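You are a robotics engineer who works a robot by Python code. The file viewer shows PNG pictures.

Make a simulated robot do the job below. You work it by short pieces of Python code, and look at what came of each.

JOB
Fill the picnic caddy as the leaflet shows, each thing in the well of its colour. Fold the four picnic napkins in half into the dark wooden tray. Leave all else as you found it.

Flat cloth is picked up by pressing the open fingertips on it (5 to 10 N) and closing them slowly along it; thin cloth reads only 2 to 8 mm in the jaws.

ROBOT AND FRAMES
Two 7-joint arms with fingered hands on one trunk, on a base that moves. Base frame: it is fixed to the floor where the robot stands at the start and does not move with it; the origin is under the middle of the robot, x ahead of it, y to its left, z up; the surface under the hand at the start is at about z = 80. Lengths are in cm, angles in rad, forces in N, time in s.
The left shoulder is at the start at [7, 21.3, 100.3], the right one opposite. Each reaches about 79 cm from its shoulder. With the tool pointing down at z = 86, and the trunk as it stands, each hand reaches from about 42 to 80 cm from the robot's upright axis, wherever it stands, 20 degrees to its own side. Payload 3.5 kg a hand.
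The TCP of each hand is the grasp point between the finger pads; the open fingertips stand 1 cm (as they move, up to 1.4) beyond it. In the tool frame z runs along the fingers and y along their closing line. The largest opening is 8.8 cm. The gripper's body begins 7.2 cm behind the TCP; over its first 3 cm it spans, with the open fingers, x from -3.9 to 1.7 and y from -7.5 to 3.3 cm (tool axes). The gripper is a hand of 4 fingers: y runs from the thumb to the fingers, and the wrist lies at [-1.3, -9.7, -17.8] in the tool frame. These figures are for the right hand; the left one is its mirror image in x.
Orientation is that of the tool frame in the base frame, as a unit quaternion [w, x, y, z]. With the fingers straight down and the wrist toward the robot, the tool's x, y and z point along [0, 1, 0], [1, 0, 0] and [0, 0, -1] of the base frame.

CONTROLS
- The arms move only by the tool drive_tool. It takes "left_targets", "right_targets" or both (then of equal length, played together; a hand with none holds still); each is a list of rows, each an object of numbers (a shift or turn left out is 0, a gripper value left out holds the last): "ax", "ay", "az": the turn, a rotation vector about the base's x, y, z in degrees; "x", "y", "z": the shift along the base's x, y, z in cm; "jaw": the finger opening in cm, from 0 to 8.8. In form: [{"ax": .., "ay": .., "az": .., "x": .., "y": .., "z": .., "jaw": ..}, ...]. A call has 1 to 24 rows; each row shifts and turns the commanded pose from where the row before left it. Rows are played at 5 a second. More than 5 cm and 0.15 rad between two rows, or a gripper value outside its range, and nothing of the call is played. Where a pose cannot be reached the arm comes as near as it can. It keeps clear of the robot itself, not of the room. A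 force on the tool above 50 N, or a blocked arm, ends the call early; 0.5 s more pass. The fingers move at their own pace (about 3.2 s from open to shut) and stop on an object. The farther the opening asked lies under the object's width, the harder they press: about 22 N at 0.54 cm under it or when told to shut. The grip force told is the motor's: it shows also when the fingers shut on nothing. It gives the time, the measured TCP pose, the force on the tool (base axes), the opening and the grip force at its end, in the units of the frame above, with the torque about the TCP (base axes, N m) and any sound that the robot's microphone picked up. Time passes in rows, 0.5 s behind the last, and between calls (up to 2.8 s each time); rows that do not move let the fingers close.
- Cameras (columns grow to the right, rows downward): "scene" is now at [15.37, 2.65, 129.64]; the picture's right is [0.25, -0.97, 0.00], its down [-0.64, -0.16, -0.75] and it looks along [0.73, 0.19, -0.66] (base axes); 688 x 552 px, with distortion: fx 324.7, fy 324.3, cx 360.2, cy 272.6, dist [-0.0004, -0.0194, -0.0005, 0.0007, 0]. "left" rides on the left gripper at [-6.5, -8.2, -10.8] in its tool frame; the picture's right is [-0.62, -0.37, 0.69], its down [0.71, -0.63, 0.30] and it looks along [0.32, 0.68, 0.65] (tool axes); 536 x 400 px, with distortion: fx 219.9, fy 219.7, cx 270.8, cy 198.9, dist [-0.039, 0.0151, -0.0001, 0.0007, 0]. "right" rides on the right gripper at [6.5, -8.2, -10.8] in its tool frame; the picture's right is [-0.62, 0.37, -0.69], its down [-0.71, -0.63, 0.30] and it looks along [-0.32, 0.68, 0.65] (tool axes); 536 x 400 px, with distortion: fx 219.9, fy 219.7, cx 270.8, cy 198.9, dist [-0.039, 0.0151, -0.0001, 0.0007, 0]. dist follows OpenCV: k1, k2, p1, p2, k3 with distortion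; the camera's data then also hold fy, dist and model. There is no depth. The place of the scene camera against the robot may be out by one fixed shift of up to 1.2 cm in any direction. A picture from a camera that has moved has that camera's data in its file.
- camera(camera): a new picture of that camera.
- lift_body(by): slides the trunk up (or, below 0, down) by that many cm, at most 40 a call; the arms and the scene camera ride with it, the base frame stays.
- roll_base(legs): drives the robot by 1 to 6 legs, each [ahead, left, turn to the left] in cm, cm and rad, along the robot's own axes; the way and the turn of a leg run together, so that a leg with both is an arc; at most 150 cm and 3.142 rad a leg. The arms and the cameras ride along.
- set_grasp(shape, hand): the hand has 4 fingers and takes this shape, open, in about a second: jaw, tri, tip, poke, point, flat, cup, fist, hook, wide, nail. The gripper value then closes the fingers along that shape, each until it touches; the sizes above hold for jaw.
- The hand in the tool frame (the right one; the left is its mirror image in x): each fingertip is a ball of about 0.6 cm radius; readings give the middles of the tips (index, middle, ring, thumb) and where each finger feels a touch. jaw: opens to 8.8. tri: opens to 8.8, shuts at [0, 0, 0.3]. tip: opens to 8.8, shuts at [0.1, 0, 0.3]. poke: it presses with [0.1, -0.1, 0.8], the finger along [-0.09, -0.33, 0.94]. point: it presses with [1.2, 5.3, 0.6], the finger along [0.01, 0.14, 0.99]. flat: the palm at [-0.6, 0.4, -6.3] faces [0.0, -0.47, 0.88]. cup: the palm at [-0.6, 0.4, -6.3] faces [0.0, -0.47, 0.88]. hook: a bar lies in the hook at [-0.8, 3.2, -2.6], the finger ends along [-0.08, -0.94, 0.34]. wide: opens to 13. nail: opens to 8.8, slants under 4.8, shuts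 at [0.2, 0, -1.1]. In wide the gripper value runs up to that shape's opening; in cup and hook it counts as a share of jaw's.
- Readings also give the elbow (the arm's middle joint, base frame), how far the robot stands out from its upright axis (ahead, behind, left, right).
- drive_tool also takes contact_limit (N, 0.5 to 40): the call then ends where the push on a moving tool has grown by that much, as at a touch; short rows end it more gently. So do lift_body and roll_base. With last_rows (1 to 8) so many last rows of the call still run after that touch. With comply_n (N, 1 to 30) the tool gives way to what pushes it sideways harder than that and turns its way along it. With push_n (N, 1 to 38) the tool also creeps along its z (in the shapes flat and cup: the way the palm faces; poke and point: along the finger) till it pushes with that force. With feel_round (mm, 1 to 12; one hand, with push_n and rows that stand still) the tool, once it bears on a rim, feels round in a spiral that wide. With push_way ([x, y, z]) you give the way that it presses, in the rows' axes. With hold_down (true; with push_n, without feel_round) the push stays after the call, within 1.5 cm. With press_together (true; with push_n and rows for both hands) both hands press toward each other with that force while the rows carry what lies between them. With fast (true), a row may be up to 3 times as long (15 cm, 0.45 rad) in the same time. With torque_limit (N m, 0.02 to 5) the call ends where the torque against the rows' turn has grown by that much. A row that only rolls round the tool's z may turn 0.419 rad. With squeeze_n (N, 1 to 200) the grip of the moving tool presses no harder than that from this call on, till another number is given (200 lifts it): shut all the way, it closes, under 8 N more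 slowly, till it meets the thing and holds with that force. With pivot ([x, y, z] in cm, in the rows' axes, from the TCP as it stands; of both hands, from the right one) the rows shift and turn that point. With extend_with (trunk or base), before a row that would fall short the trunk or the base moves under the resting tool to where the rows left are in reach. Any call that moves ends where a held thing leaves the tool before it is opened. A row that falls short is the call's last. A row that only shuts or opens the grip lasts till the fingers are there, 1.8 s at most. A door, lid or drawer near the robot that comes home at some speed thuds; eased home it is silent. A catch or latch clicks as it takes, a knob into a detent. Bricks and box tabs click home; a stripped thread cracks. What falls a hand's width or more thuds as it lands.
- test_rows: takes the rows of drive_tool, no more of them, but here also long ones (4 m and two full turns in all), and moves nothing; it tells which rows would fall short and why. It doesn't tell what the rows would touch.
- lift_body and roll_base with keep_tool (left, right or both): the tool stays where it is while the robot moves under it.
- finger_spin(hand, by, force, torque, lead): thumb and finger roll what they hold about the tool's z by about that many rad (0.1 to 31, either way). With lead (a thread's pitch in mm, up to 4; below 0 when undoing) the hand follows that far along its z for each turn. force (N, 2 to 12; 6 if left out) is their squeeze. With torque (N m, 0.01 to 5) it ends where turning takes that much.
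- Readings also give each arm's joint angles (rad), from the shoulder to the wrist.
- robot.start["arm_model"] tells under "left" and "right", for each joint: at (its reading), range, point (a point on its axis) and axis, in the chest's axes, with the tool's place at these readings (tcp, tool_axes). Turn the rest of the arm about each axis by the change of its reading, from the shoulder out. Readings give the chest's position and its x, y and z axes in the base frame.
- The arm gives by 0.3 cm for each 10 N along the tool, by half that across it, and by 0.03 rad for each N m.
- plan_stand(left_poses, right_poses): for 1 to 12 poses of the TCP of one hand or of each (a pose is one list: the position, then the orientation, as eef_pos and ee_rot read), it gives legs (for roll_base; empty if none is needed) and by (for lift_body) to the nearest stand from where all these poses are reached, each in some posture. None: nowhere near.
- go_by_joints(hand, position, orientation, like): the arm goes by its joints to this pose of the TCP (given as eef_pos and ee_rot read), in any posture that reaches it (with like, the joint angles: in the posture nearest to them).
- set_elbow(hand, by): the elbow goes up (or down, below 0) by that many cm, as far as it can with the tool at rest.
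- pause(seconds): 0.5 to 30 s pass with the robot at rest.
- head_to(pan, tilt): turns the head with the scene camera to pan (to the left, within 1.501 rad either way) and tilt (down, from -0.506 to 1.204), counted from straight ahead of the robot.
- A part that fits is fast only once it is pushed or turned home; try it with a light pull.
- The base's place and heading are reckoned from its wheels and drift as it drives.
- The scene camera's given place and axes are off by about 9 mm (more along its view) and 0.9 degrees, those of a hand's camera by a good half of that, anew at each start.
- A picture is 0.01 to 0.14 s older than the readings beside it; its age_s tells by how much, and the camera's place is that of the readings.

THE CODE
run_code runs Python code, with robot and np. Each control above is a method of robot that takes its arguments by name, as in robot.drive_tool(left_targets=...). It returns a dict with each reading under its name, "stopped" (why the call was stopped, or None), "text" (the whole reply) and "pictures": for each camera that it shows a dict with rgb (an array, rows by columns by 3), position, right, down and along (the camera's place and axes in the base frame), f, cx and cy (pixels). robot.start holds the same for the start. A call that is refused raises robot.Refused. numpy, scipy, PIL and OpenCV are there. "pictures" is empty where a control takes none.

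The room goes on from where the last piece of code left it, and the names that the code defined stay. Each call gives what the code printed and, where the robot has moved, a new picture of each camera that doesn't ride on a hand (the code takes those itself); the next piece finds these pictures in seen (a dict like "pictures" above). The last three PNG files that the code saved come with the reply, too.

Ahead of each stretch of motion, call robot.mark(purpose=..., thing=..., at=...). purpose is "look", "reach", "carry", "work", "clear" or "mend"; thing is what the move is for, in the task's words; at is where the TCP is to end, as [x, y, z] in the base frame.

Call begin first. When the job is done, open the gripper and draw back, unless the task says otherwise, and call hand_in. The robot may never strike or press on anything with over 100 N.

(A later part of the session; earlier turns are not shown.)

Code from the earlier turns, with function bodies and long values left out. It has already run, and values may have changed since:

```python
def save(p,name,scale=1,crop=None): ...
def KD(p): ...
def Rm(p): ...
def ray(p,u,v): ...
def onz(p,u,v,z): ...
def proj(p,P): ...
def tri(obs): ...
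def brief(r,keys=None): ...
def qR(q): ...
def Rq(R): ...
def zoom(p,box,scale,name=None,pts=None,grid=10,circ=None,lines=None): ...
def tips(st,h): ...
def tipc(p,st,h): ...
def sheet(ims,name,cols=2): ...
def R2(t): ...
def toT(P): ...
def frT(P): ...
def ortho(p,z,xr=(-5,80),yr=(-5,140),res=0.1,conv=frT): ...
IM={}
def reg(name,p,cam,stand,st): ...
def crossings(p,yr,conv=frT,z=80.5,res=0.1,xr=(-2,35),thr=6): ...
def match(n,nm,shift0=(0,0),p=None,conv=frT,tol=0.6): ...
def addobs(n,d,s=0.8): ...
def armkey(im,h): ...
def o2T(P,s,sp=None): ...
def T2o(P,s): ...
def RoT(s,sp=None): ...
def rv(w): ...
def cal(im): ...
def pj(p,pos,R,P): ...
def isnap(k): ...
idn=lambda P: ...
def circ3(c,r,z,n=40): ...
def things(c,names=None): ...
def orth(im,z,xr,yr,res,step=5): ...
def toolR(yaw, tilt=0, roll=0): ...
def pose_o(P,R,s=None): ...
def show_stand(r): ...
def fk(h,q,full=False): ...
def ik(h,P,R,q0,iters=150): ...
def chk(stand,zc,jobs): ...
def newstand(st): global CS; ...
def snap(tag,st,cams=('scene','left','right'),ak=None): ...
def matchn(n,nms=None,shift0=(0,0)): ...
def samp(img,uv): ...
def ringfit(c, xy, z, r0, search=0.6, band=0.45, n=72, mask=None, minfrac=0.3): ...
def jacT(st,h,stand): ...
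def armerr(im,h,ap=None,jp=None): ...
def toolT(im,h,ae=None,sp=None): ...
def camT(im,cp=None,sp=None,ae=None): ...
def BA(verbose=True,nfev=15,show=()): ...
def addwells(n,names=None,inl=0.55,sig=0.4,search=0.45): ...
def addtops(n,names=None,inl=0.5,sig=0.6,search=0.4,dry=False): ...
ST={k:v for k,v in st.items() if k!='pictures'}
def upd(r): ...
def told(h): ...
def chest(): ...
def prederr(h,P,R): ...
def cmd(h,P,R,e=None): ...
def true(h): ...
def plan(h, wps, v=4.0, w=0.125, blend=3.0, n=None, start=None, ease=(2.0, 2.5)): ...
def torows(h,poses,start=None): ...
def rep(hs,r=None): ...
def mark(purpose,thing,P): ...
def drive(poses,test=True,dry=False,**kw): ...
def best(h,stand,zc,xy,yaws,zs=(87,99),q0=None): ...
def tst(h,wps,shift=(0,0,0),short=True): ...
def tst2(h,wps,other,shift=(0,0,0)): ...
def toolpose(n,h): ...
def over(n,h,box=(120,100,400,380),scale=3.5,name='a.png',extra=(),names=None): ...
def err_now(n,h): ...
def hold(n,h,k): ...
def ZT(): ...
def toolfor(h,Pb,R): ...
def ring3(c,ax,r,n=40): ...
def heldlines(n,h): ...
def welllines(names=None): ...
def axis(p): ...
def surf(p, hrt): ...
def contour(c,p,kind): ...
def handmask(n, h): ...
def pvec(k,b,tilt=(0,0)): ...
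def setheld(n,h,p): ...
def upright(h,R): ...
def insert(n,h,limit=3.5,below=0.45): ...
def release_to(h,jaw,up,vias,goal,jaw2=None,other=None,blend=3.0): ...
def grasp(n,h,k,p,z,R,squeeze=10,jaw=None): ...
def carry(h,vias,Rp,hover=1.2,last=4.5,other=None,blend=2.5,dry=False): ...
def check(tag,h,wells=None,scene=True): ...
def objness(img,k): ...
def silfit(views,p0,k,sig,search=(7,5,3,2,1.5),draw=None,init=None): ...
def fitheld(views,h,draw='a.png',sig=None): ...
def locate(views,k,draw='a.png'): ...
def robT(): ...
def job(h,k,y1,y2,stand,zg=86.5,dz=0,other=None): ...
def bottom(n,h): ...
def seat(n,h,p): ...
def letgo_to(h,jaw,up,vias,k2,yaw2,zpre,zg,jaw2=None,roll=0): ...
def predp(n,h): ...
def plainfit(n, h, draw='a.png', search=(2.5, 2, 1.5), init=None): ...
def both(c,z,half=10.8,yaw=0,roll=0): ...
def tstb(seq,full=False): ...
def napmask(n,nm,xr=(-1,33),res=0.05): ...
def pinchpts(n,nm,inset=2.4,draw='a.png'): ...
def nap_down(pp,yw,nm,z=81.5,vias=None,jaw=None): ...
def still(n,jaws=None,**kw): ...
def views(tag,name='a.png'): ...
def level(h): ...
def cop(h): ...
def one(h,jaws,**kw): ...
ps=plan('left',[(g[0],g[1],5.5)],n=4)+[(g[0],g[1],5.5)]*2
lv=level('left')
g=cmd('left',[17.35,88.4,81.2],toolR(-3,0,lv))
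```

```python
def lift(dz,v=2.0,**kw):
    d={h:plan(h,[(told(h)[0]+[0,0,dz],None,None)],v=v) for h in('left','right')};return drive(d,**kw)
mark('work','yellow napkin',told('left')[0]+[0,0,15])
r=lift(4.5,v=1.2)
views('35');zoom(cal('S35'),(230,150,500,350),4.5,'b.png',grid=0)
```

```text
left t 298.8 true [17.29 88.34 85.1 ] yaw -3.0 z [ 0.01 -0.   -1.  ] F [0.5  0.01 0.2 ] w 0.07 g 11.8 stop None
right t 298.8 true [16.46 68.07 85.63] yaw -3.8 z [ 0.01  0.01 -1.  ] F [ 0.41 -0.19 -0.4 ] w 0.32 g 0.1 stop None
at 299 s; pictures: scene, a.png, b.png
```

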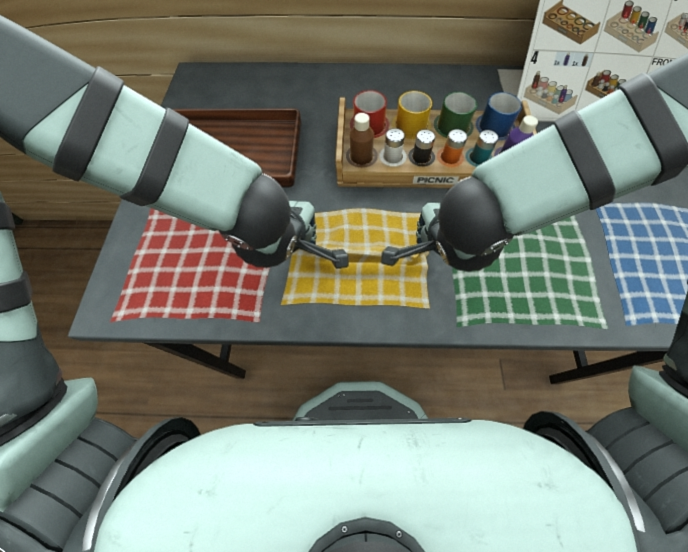

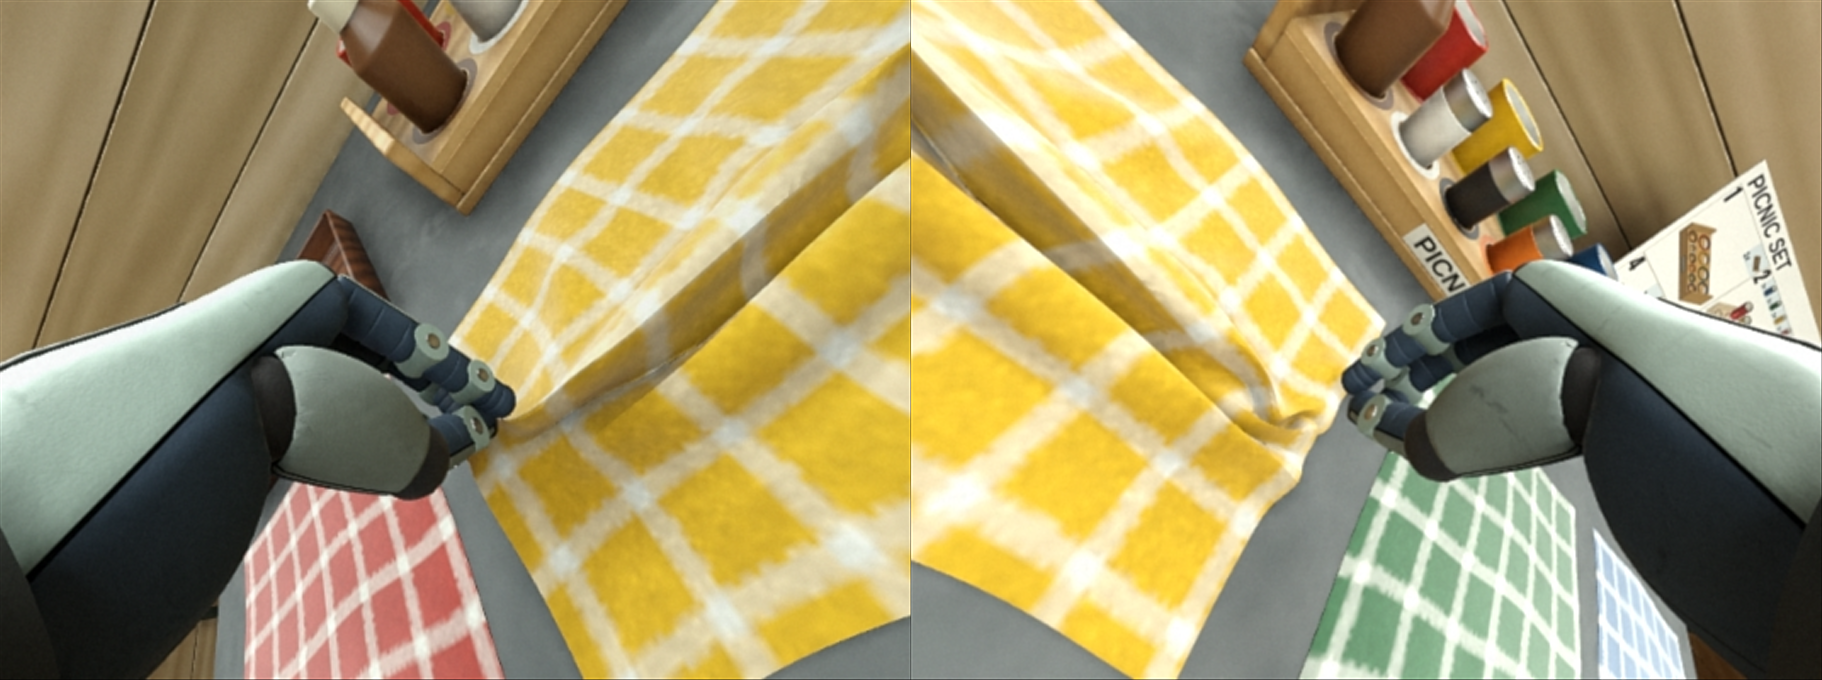

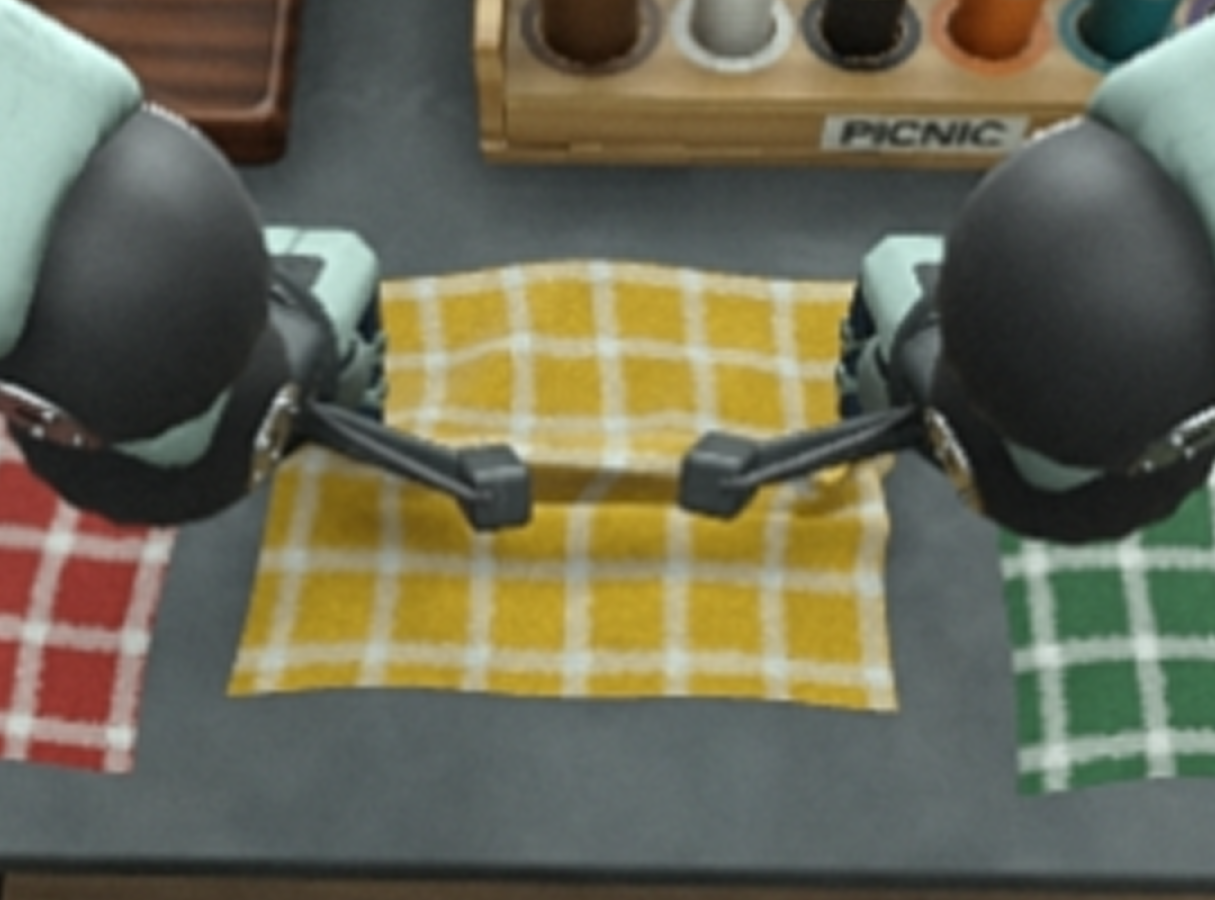

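```python
print(ST['left_fingertips'],ST['right_fingertips'])
sheet([orth(n,z,(4,30),(62,82),0.03,step=2) for n,z in(('R35',80.2),('R35',81.0),('S35',80.6))],'a.png',3)
sheet([zoom(cal('L35'),(230,170,380,320),6,grid=0),zoom(cal('R35'),(150,170,300,320),6,grid=10)],'b.png')
```

```text
[[-0.64, -0.03, 0.28], [0.92, 0.76, 0.18], [2.25, -0.07, 0.08], [0.29, -0.33, -0.08]] [[0.82, 0.63, 0.29], [-0.77, 0.18, 0.13], [-2.12, -0.42, -5.26], [0.14, 0.0, -0.09]]
at 299 s; pictures: b.png
```

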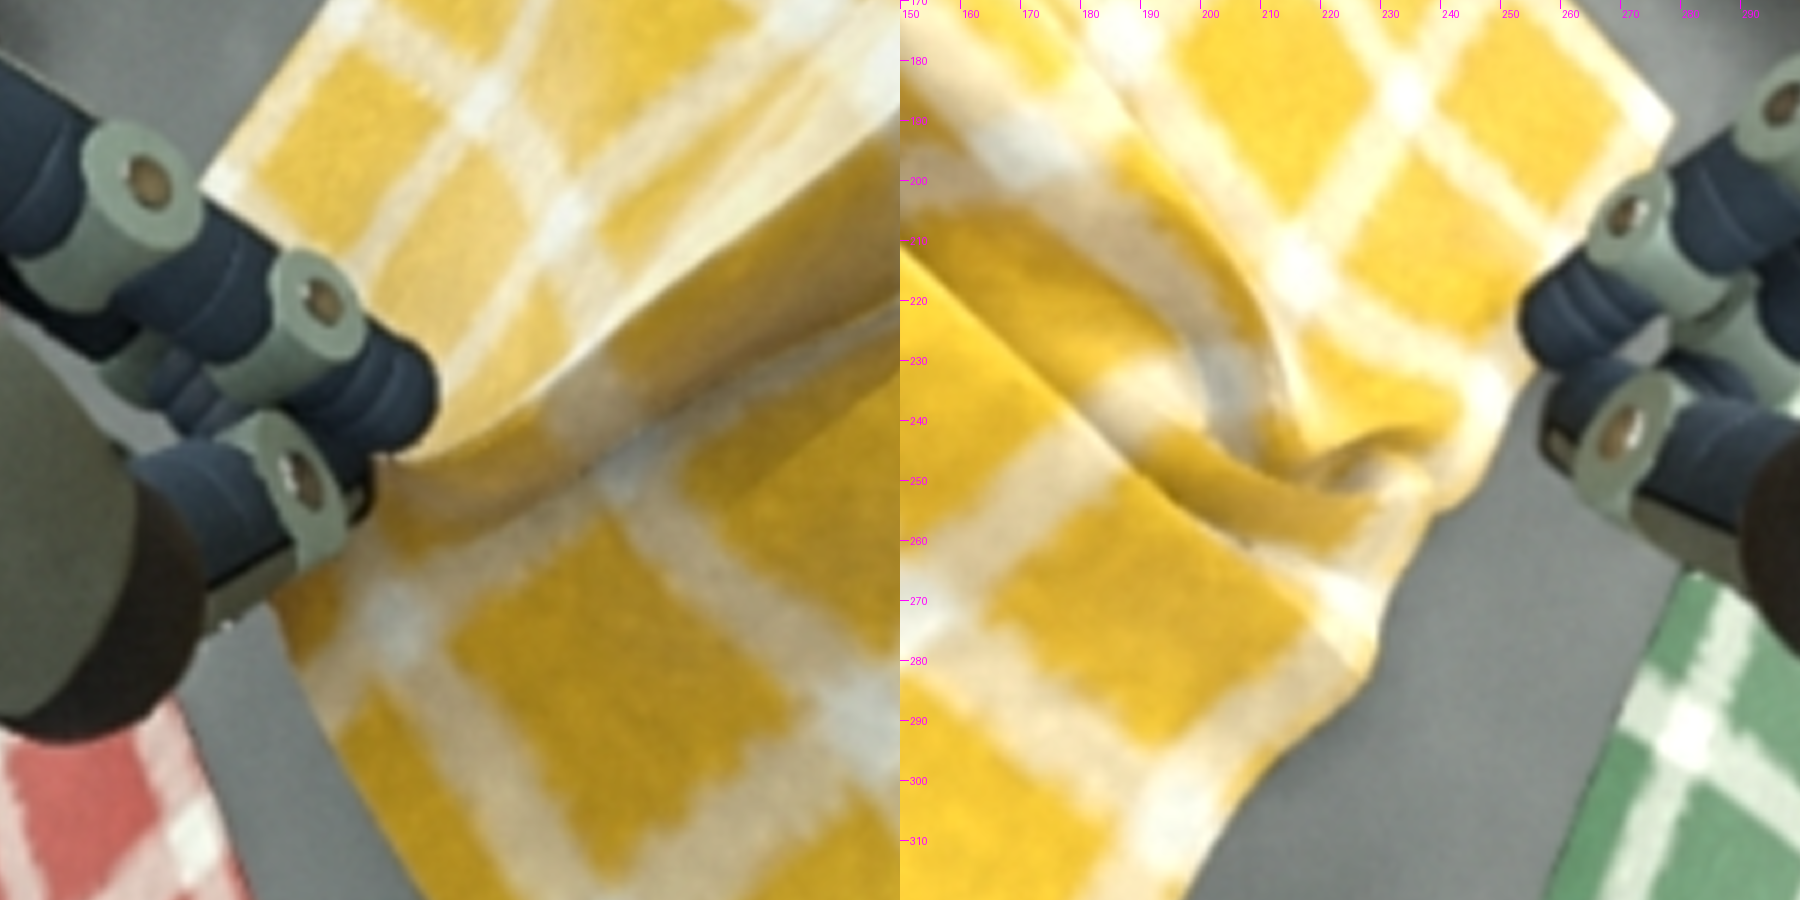

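```python
sheet([orth(n,z,(4,30),(62,80),0.03,step=2) for n,z in(('R35',80.2),('R35',81.0),('S35',80.6))],'o35.png',3)
c=cal('R35')
for u,v in((236,255),(228,282),(205,238),(215,245),(248,236),(218,216),(196,306)): print(u,v,onz(c,u,v,80.2),onz(c,u,v,81.2))
```

```text
236 255 [16.89 66.89 80.2 ] [16.36 67.4  81.2 ]
228 282 [14.67 66.43 80.2 ] [14.29 66.97 81.2 ]
205 238 [16.32 69.97 80.2 ] [15.83 70.28 81.2 ]
215 245 [16.39 68.96 80.2 ] [15.9  69.34 81.2 ]
248 236 [19.1  66.69 80.2 ] [18.43 67.22 81.2 ]
218 216 [18.58 70.08 80.2 ] [17.94 70.39 81.2 ]
196 306 [12.04 67.83 80.2 ] [11.83 68.29 81.2 ]
at 299 s; pictures: o35.png
```

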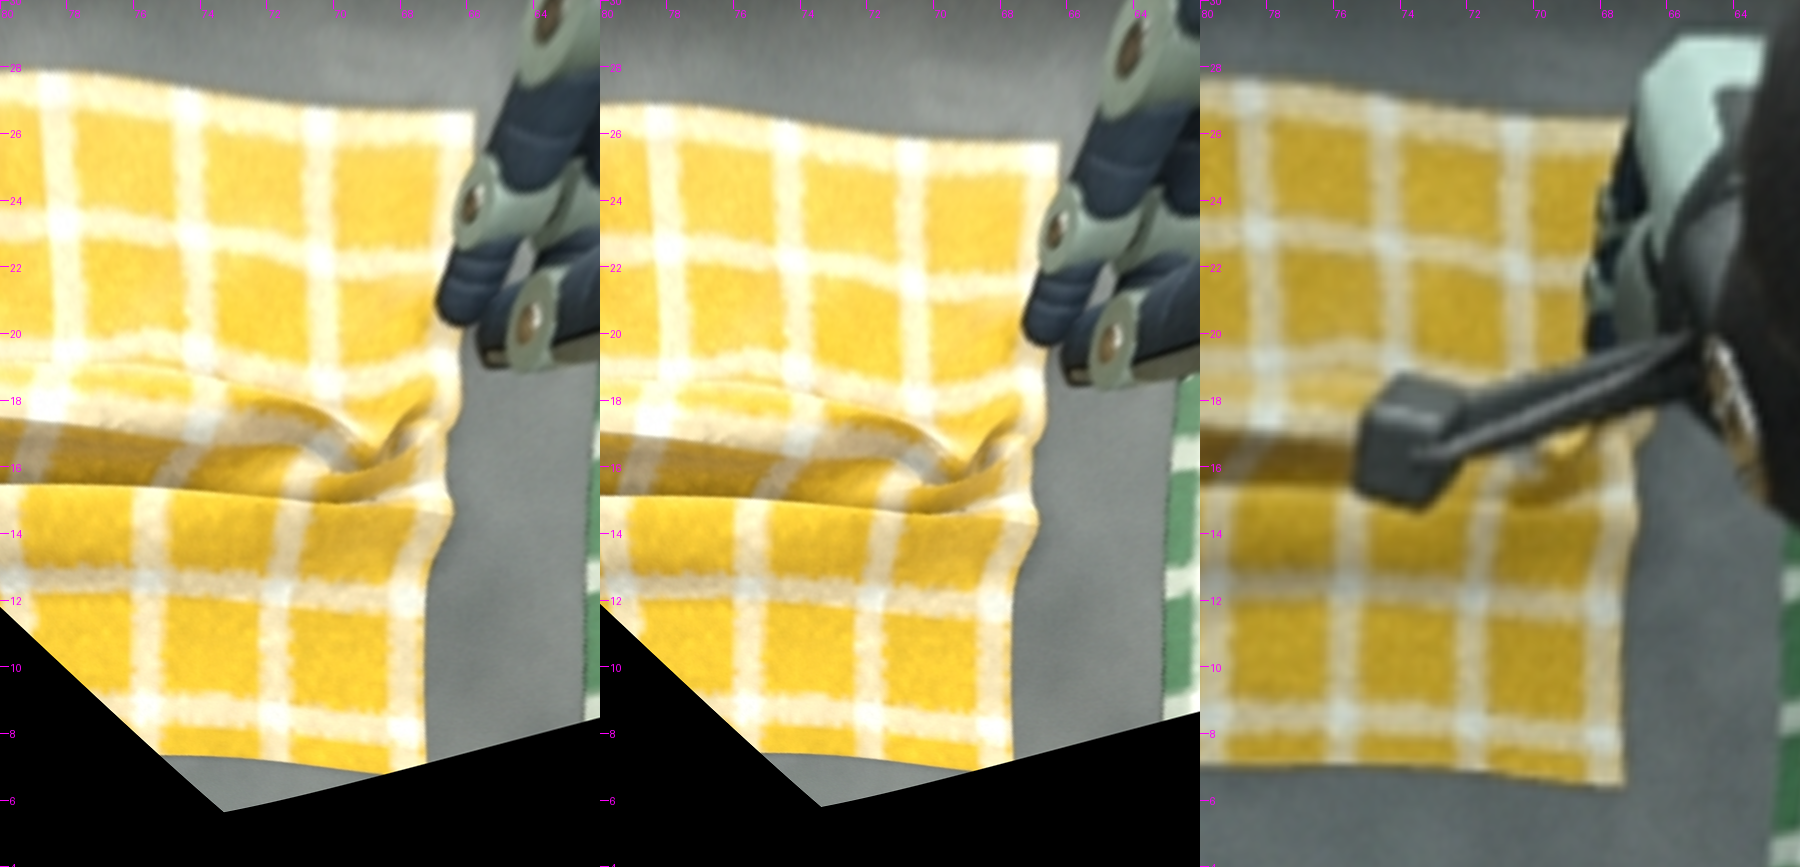

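```python
mark('mend','yellow napkin',[16.5,69.3,81])
upd(robot.set_grasp(shape='jaw',hand='right'))
g=cmd('right',[16.5,69.4,82.6],toolR(-3))
ps=plan('right',[(g[0],g[1],3.4)],n=10)
drive({'right':ps});print(ST['right_fingertips'],level('right'));lv=level('right')
g=cmd('right',[16.5,69.4,81.4],toolR(-3,0,lv))
r=drive({'right':[(g[0]+[0,0,0.4],g[1],None)]+[(g[0],g[1],None)]*6},push_n=7.5);print(cop('right'),ST['right_fingertips'])
if abs(cop('right')[1])<1.6 and cop('right')[0]<-5:
    r=one('right',[0]*9,push_n=7.5,squeeze_n=12)
views('36','v36.png')
```

```text
right t 302.2 true [16.55 69.45 82.56] yaw -3.2 z [ 0. -0. -1.] F [ 0.2  -0.09 -0.3 ] w 3.31 g 0.1 stop None
[[0.51, 2.29, 0.24], [-0.93, 2.32, 0.34], [-2.29, 2.4, -0.01], [0.02, -2.42, 0.29]] -0.24252036966900092
right t 303.9 true [16.47 69.38 81.  ] yaw -2.7 z [ 0.    0.01 -1.  ] F [-0.74 -1.48  7.5 ] w 3.42 g 0.0 stop None
(-7.5, -2.45) [[0.51, 2.29, 0.24], [-0.93, 2.32, 0.34], [-2.29, 2.4, -0.01], [0.02, -2.42, 0.29]]
at 304 s; pictures: scene, v36.png
```

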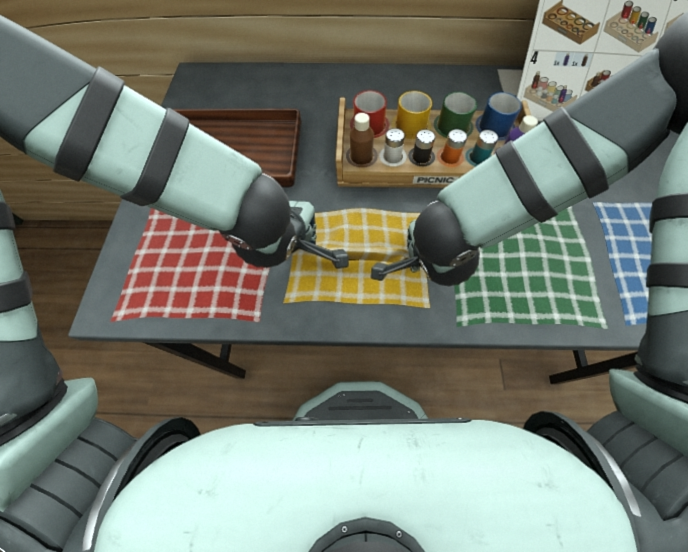

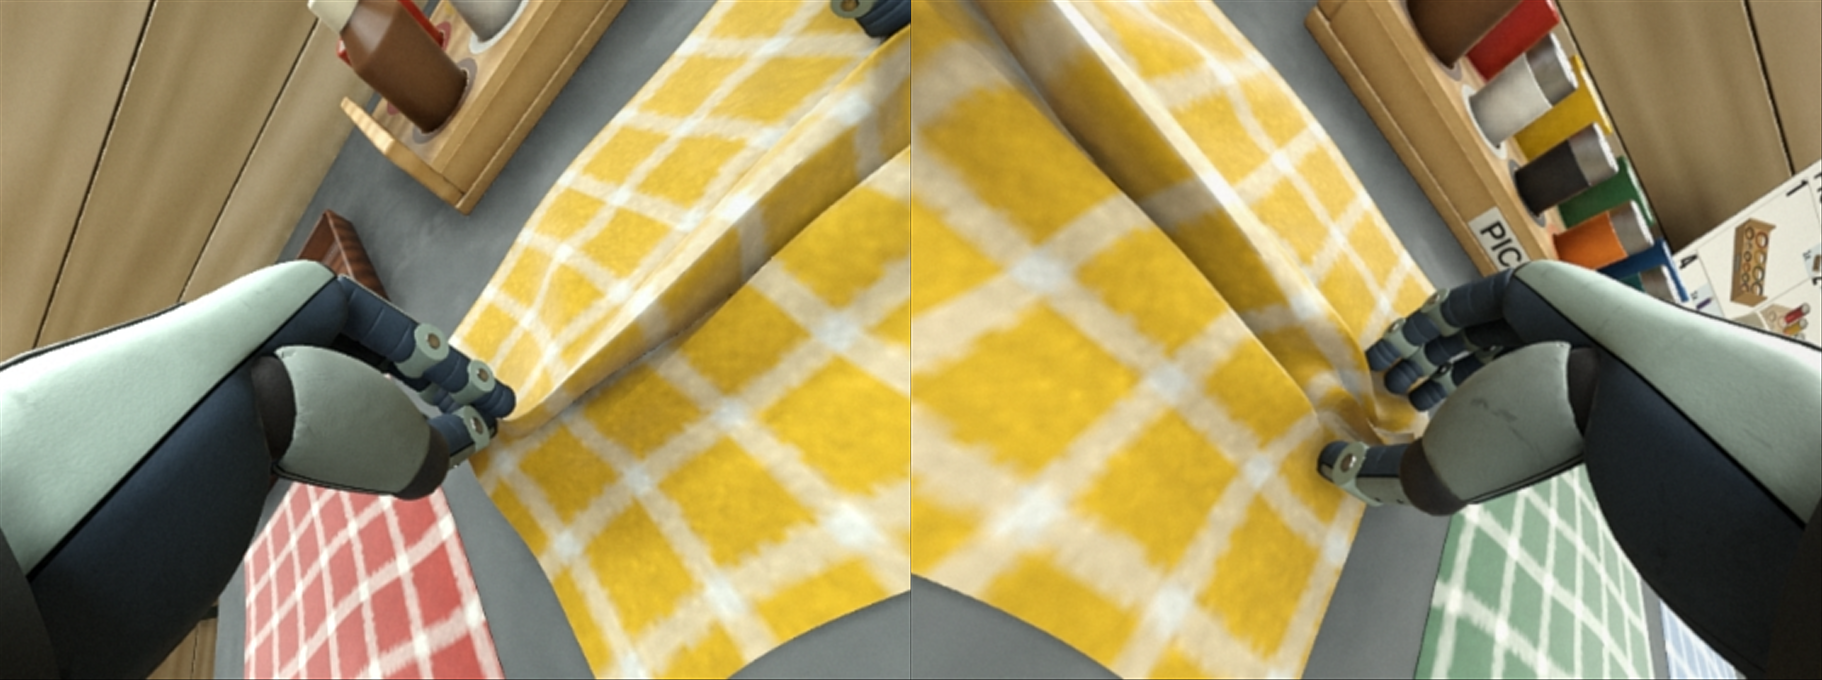

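```python
P,R_=told('right');Rn=R_@rv([np.radians(1.0),0,0])
r=drive({'right':[(P,Rn,None)]*3},push_n=7.5);print(cop('right'),ST['right_fingertips'])
if abs(cop('right')[1]+0.4)<1.6 and cop('right')[0]<-5:
    r=one('right',[0]*9,push_n=7.5,squeeze_n=12)
views('37','v37.png')
```

```text
right t 305.0 true [16.57 69.44 80.97] yaw -2.7 z [-0.  0. -1.] F [ 0.42 -0.05  5.7 ] w 3.49 g 0.1 stop None
(-5.7, 2.69) [[0.51, 2.29, 0.24], [-0.89, 2.22, 0.29], [-2.29, 2.4, -0.01], [0.17, -2.2, 0.23]]
at 305 s; pictures: scene, v37.png
```

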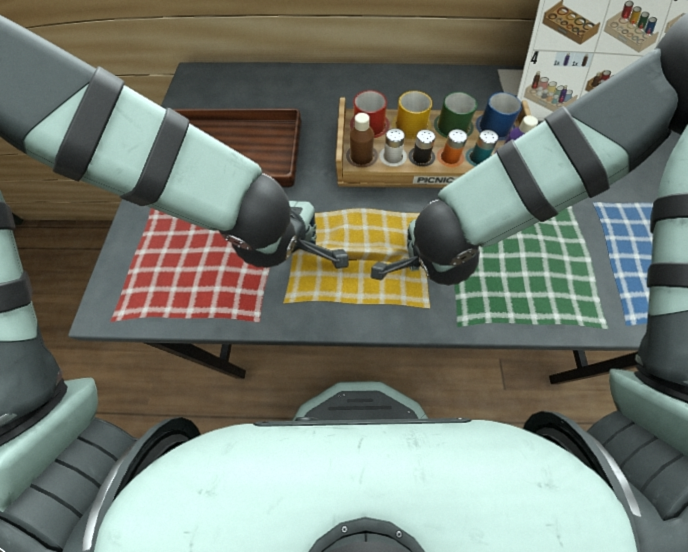

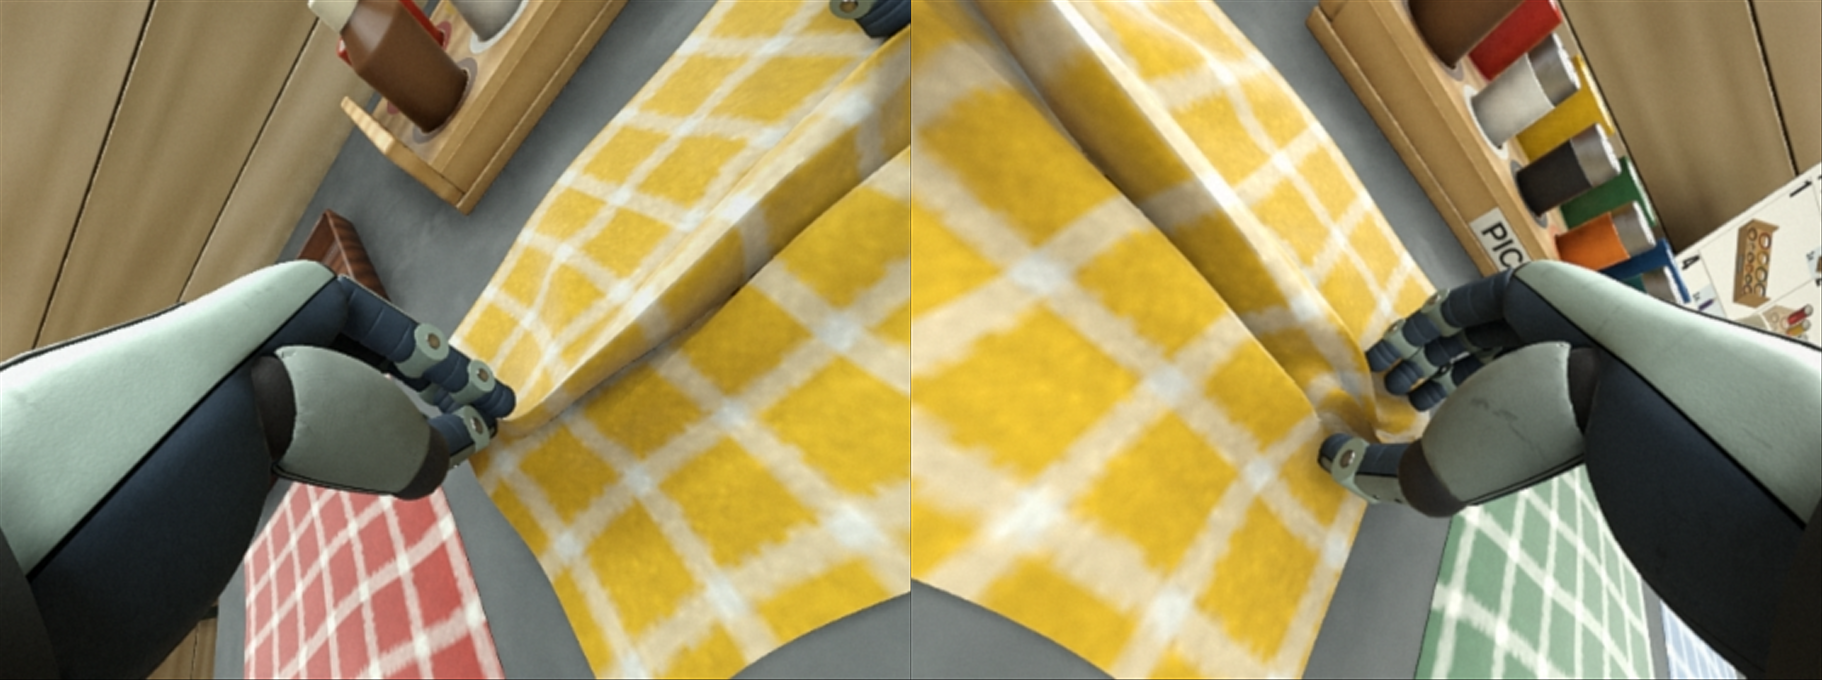

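```python
r=one('right',[None]+[0]*8,push_n=7.5,squeeze_n=12)
P,R_=told('right');zl=told('left')[0][2]
if ST['stopped'] is None:
    r=drive({'right':plan('right',[(np.r_[P[:2]+[0,-0.6],zl-0.2],None,None)],v=1.2)})
views('38','v38.png');print(ST['left_fingertips'],ST['right_fingertips'])
```

```text
right t 308.4 true [16.64 69.43 80.95] yaw -2.5 z [-0.  0. -1.] F [2.6  0.91 6.2 ] w 0.9 g 11.9 stop None
[[0.46, 1.22, 0.23], [-0.91, 0.67, 0.28], [-2.29, 0.68, 0.03], [0.01, -0.28, -0.07]] (-6.2, 1.09) []
right t 310.3 true [16.49 68.8  84.71] yaw -2.7 z [-0.01  0.01 -1.  ] F [ 0.24  0.83 -0.9 ] w 0.61 g 12.0 stop None
[[-0.64, -0.03, 0.28], [0.92, 0.76, 0.18], [2.25, -0.07, 0.08], [0.29, -0.33, -0.08]] [[0.53, 1.15, 0.22], [-0.97, 0.77, 0.39], [-2.27, 0.52, -0.04], [0.26, -0.33, 0.13]]
at 310 s; pictures: scene, v38.png
```

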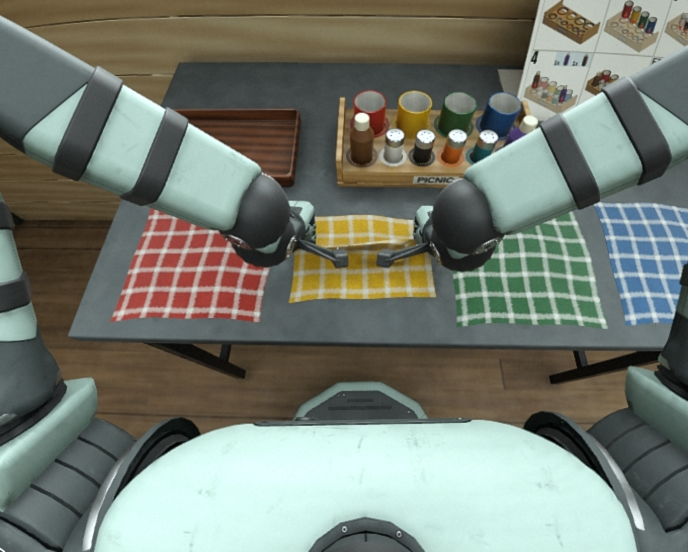

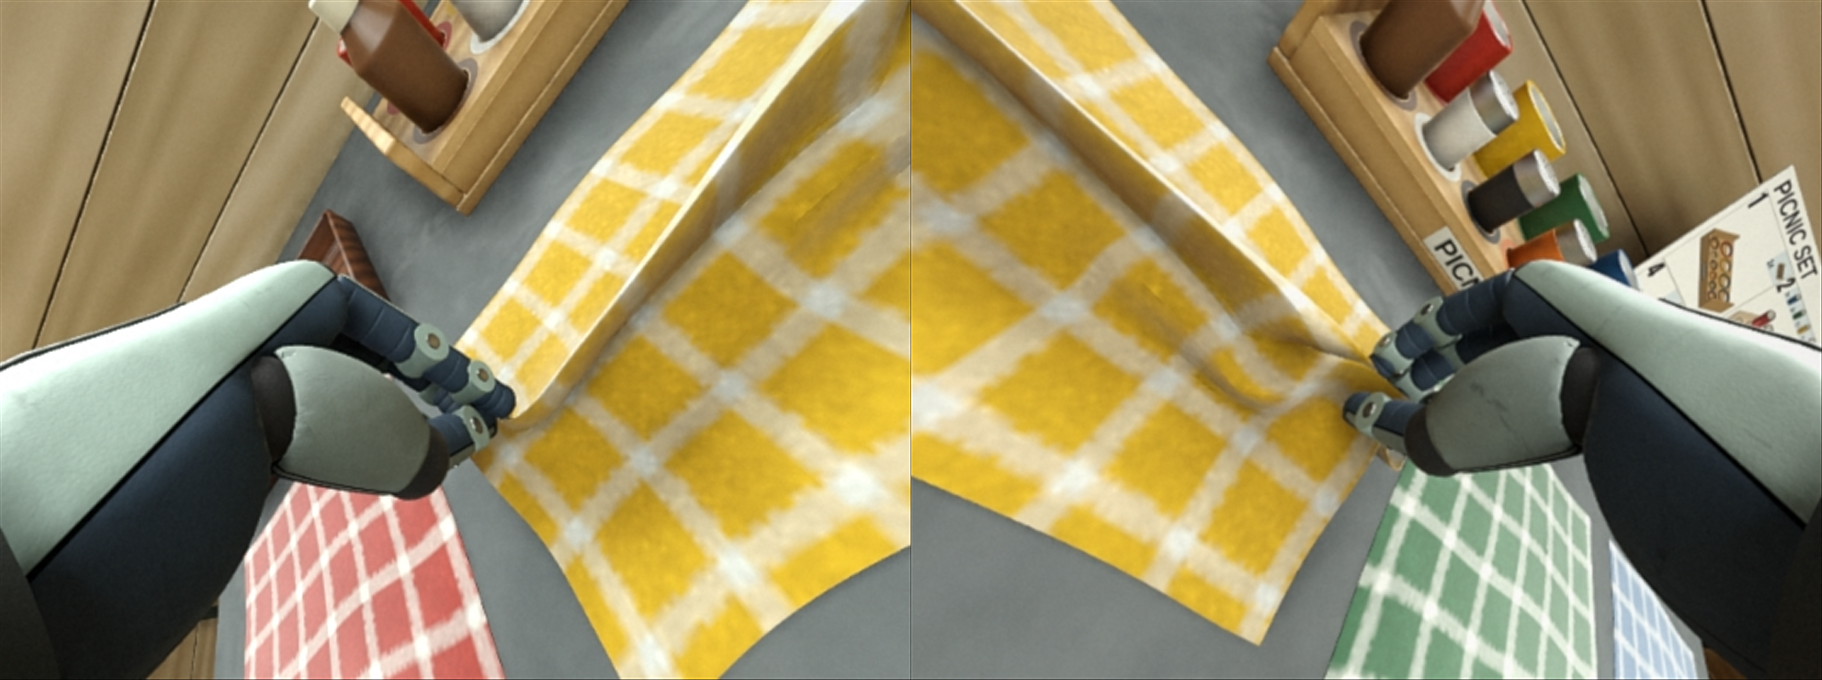

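```python
mark('work','yellow napkin',[19,88.4,97])
def goboth(bs,v=3.0,blend=2.0,jaw=None,n=None,**kw):
    W={h:[cmd(h,*b[h])+(jaw,) for b in bs] for h in('left','right')}
    n=n or max(len(plan(h,W[h],v=v,blend=blend)) for h in W)
    return drive({h:plan(h,W[h],v=v,blend=blend,n=n) for h in W},**kw)
r=goboth([both((17.0,78.6),97,half=9.85,yaw=-1)],v=2.2)
views('39','v39.png');zoom(cal('S39'),(230,130,500,330),4.5,'z39.png',grid=10)
```

```text
left t 312.3 true [17.16 88.37 96.98] yaw -1.0 z [ 0.01  0.   -1.  ] F [ 0.32 -0.89  0.3 ] w 0.07 g 11.9 stop None
right t 312.3 true [16.82 68.7  96.98] yaw -1.2 z [-0. -0. -1.] F [ 0.03  0.92 -0.8 ] w 0.61 g 12.0 stop None
at 313 s; pictures: scene, v39.png, z39.png
```

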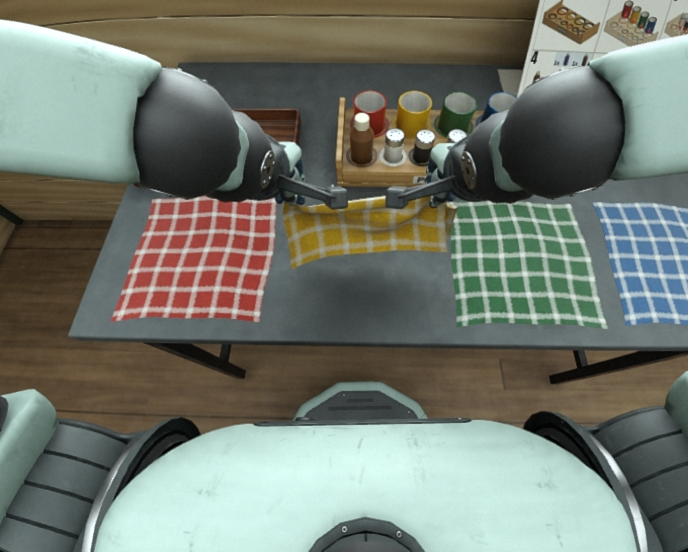

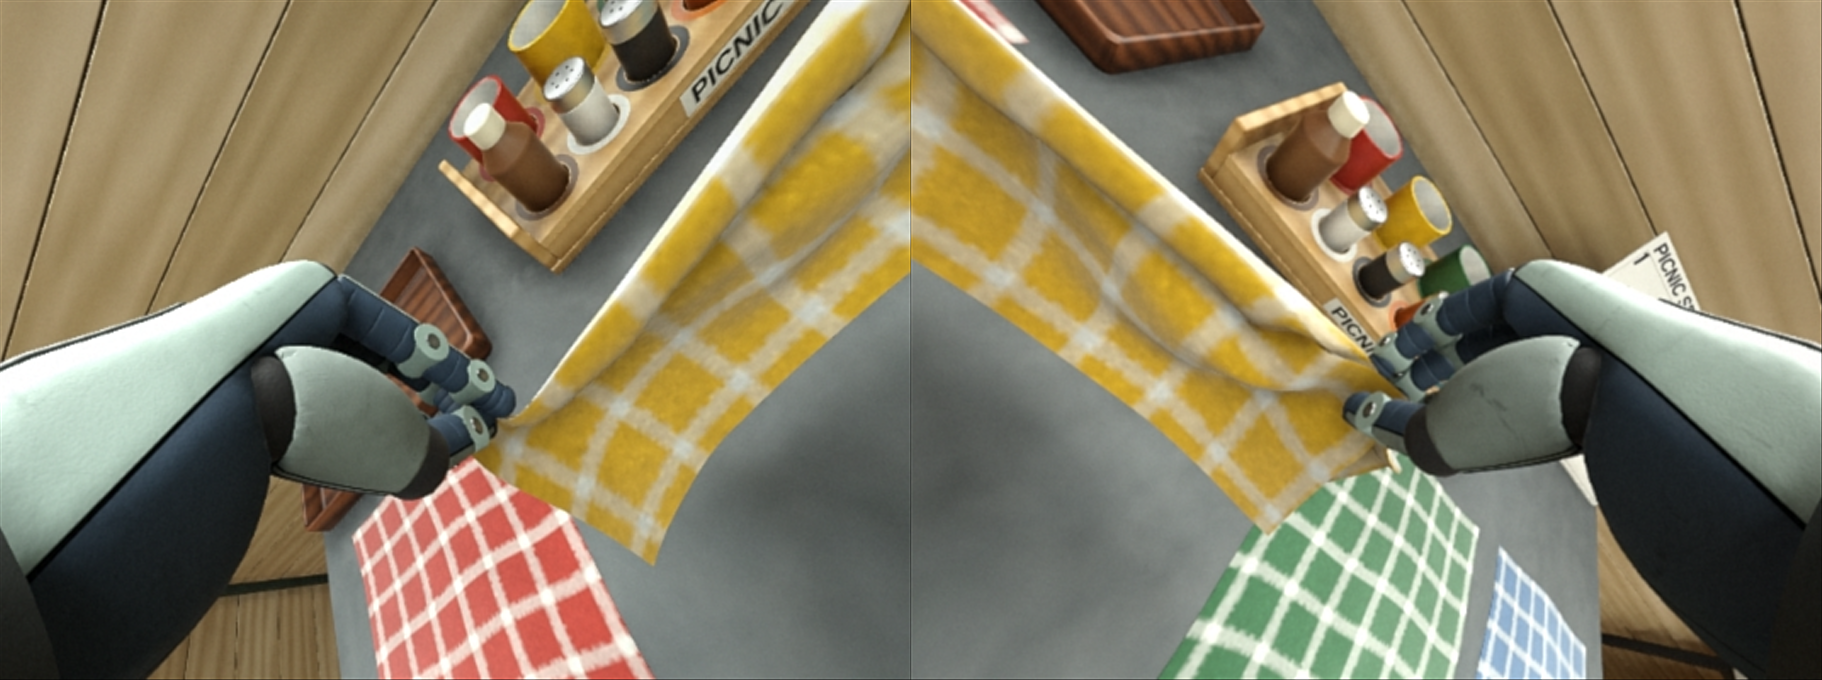

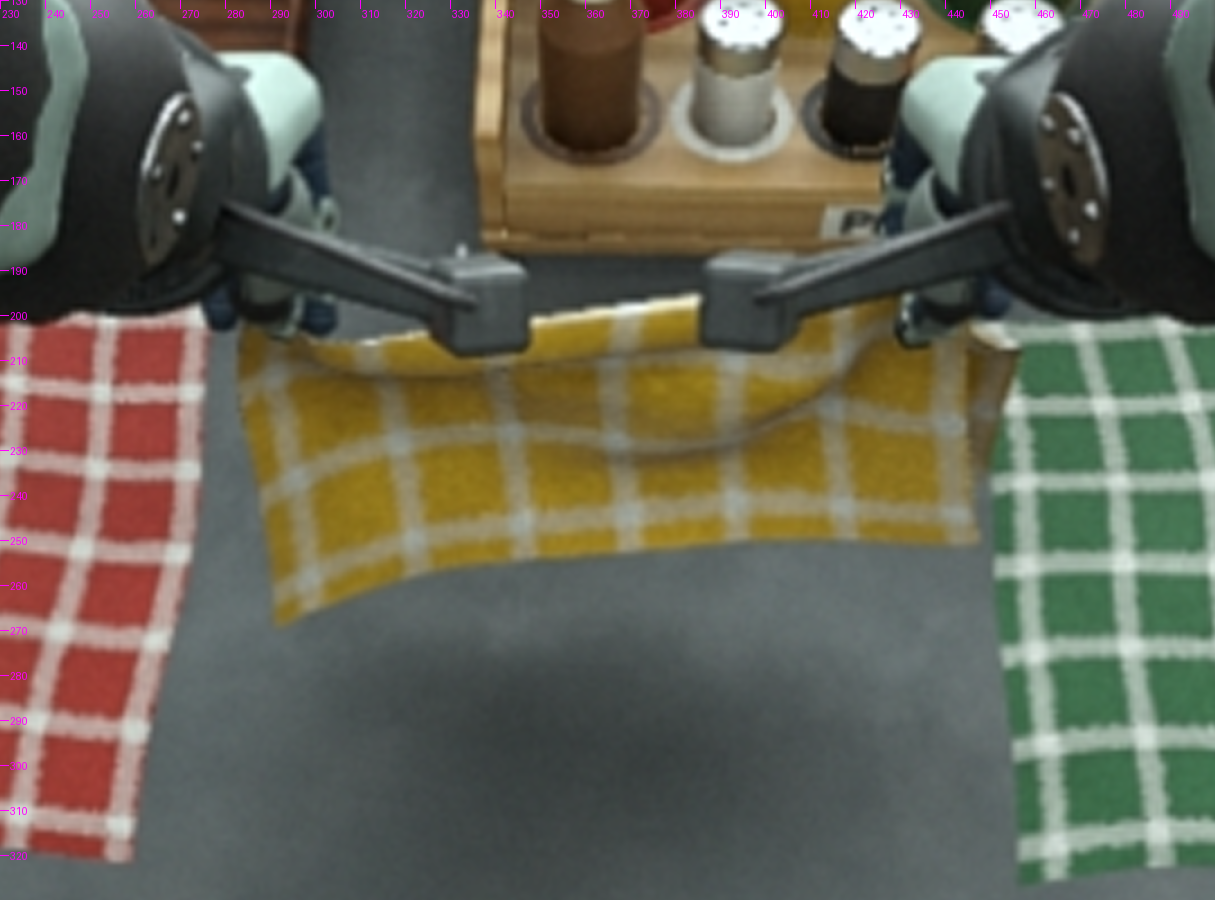

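```python
print(tri([(cal('S39'),291,269),(cal('L39'),384.7,332.4)]))
print(tri([(cal('S39'),447,250.5),(cal('R39'),208.2,313.5)]))
print(tri([(cal('S39'),369,243.5),(cal('L39'),478,182)]),tri([(cal('S39'),394,242.5),(cal('R39'),103,200)]),tri([(cal('S39'),346,245),(cal('L39'),478,182)]),tri([(cal('S39'),321,250),(cal('L39'),433,228)]))
mark('carry','yellow napkin',[43,120,85])
r=upd(robot.roll_base(legs=[[0.9,30.0,0]]));newstand(r);print(robT());rep(['left','right'])
snap('40',ST);matchn('S40',['green','red']);addwells('S40',['brown','white','black','orange'],inl=0.4);BA(False,show=('S40',));print(robT())
sheet([zoom(cal(n+'40'),(0,0,536,400),1.7,grid=0) for n in('L','R')],'v40.png')
```

```text
(array([11.65, 90.72, 85.47]), [np.float64(0.015168114192142318), np.float64(0.0151681141921401)])
(array([13.2 , 65.46, 88.61]), [np.float64(0.10832166347162217), np.float64(0.10832166347162374)])
(array([15.35, 77.74, 87.43]), [np.float64(0.02790221083849376), np.float64(0.027902210838487013)]) (array([11.48, 75.56, 96.11]), [np.float64(1.3159879316672338), np.float64(1.3159879316672392)]) (array([12.39, 80.4 , 94.09]), [np.float64(1.3596743152645334), np.float64(1.3596743152645225)]) (array([12.94, 83.65, 91.41]), [np.float64(1.7618085503707226), np.float64(1.7618085503707546)])
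(array([-23.83, 108.89,   0.  ]), np.float64(0.015371507788126708))
left t 315.1 true [ 17.96 118.47  96.96] yaw -1.1 z [ 0. -0. -1.] F [ 0.17 -1.02  0.3 ] w 0.07 g 12.3 stop None
right t 315.1 true [17.61 98.74 96.98] yaw -1.2 z [-0.   -0.01 -1.  ] F [0.24 1.47 0.  ] w 0.61 g 11.6 stop None
S40 green 26 27 [ 0.01 -0.44]
S40 red 24 26 [ 0.09 -0.01]
S40 []
BA chi2 175/3237 table 80.01 plate 84.57 {'S40': (50, 0.27)}
(array([-23.95, 108.98,   0.  ]), np.float64(0.013384571270888958))
at 316 s; pictures: scene, v40.png
```

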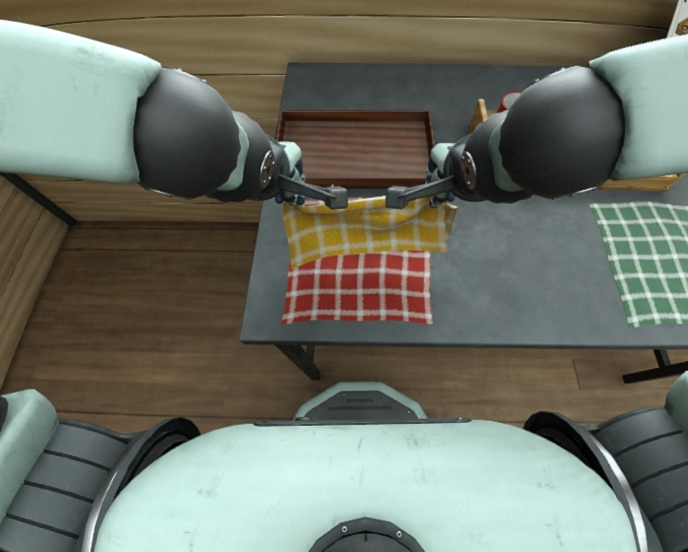

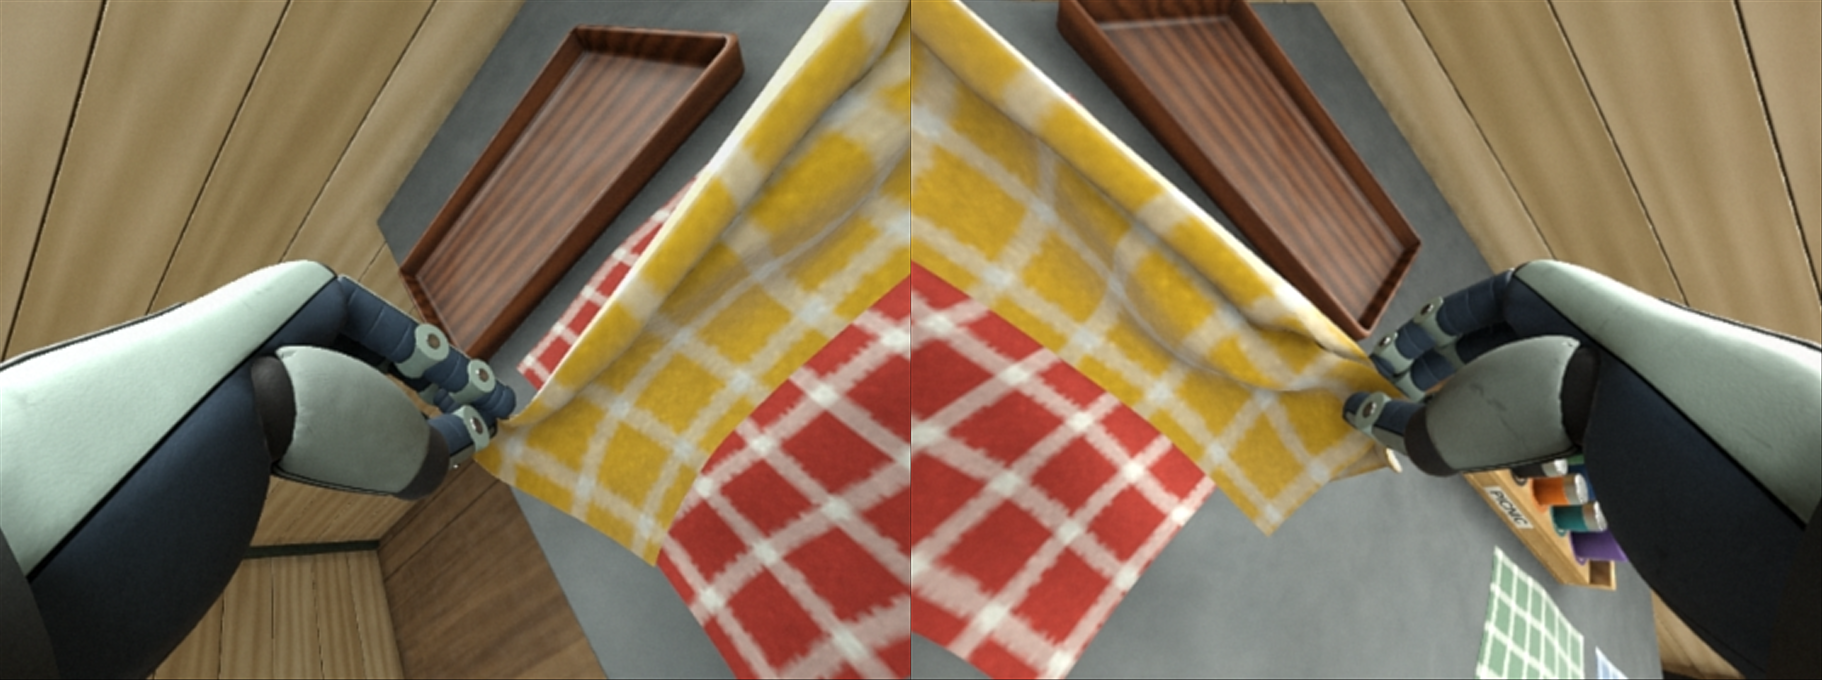

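```python
YT=110.3;HF=9.75
def tb(x,z,roll,half=None,y=None): return both((x,YT if y is None else y),z,half=half or HF,yaw=-0.7,roll=roll)
mark('carry','yellow napkin',[48.5,120,91.3])
r=goboth([tb(45,98,-27),tb(52,96,-33),tb(50.5,93,-33),tb(48.3,91.2,-33)],v=3.2,blend=1.5)
views('41','v41.png');zoom(cal('S41'),(250,70,470,220),5.5,'z41.png',grid=10)
```

```text
left t 319.8 true [ 48.38 119.74  91.16] yaw -0.9 z [ 0.54 -0.01 -0.84] F [-0.14 -0.62  0.4 ] w 0.07 g 11.9 stop None
right t 319.8 true [ 48.18 100.19  91.07] yaw -0.9 z [ 0.54  0.   -0.84] F [ 0.3   0.75 -0.5 ] w 0.58 g 11.6 stop None
at 320 s; pictures: scene, v41.png, z41.png
```

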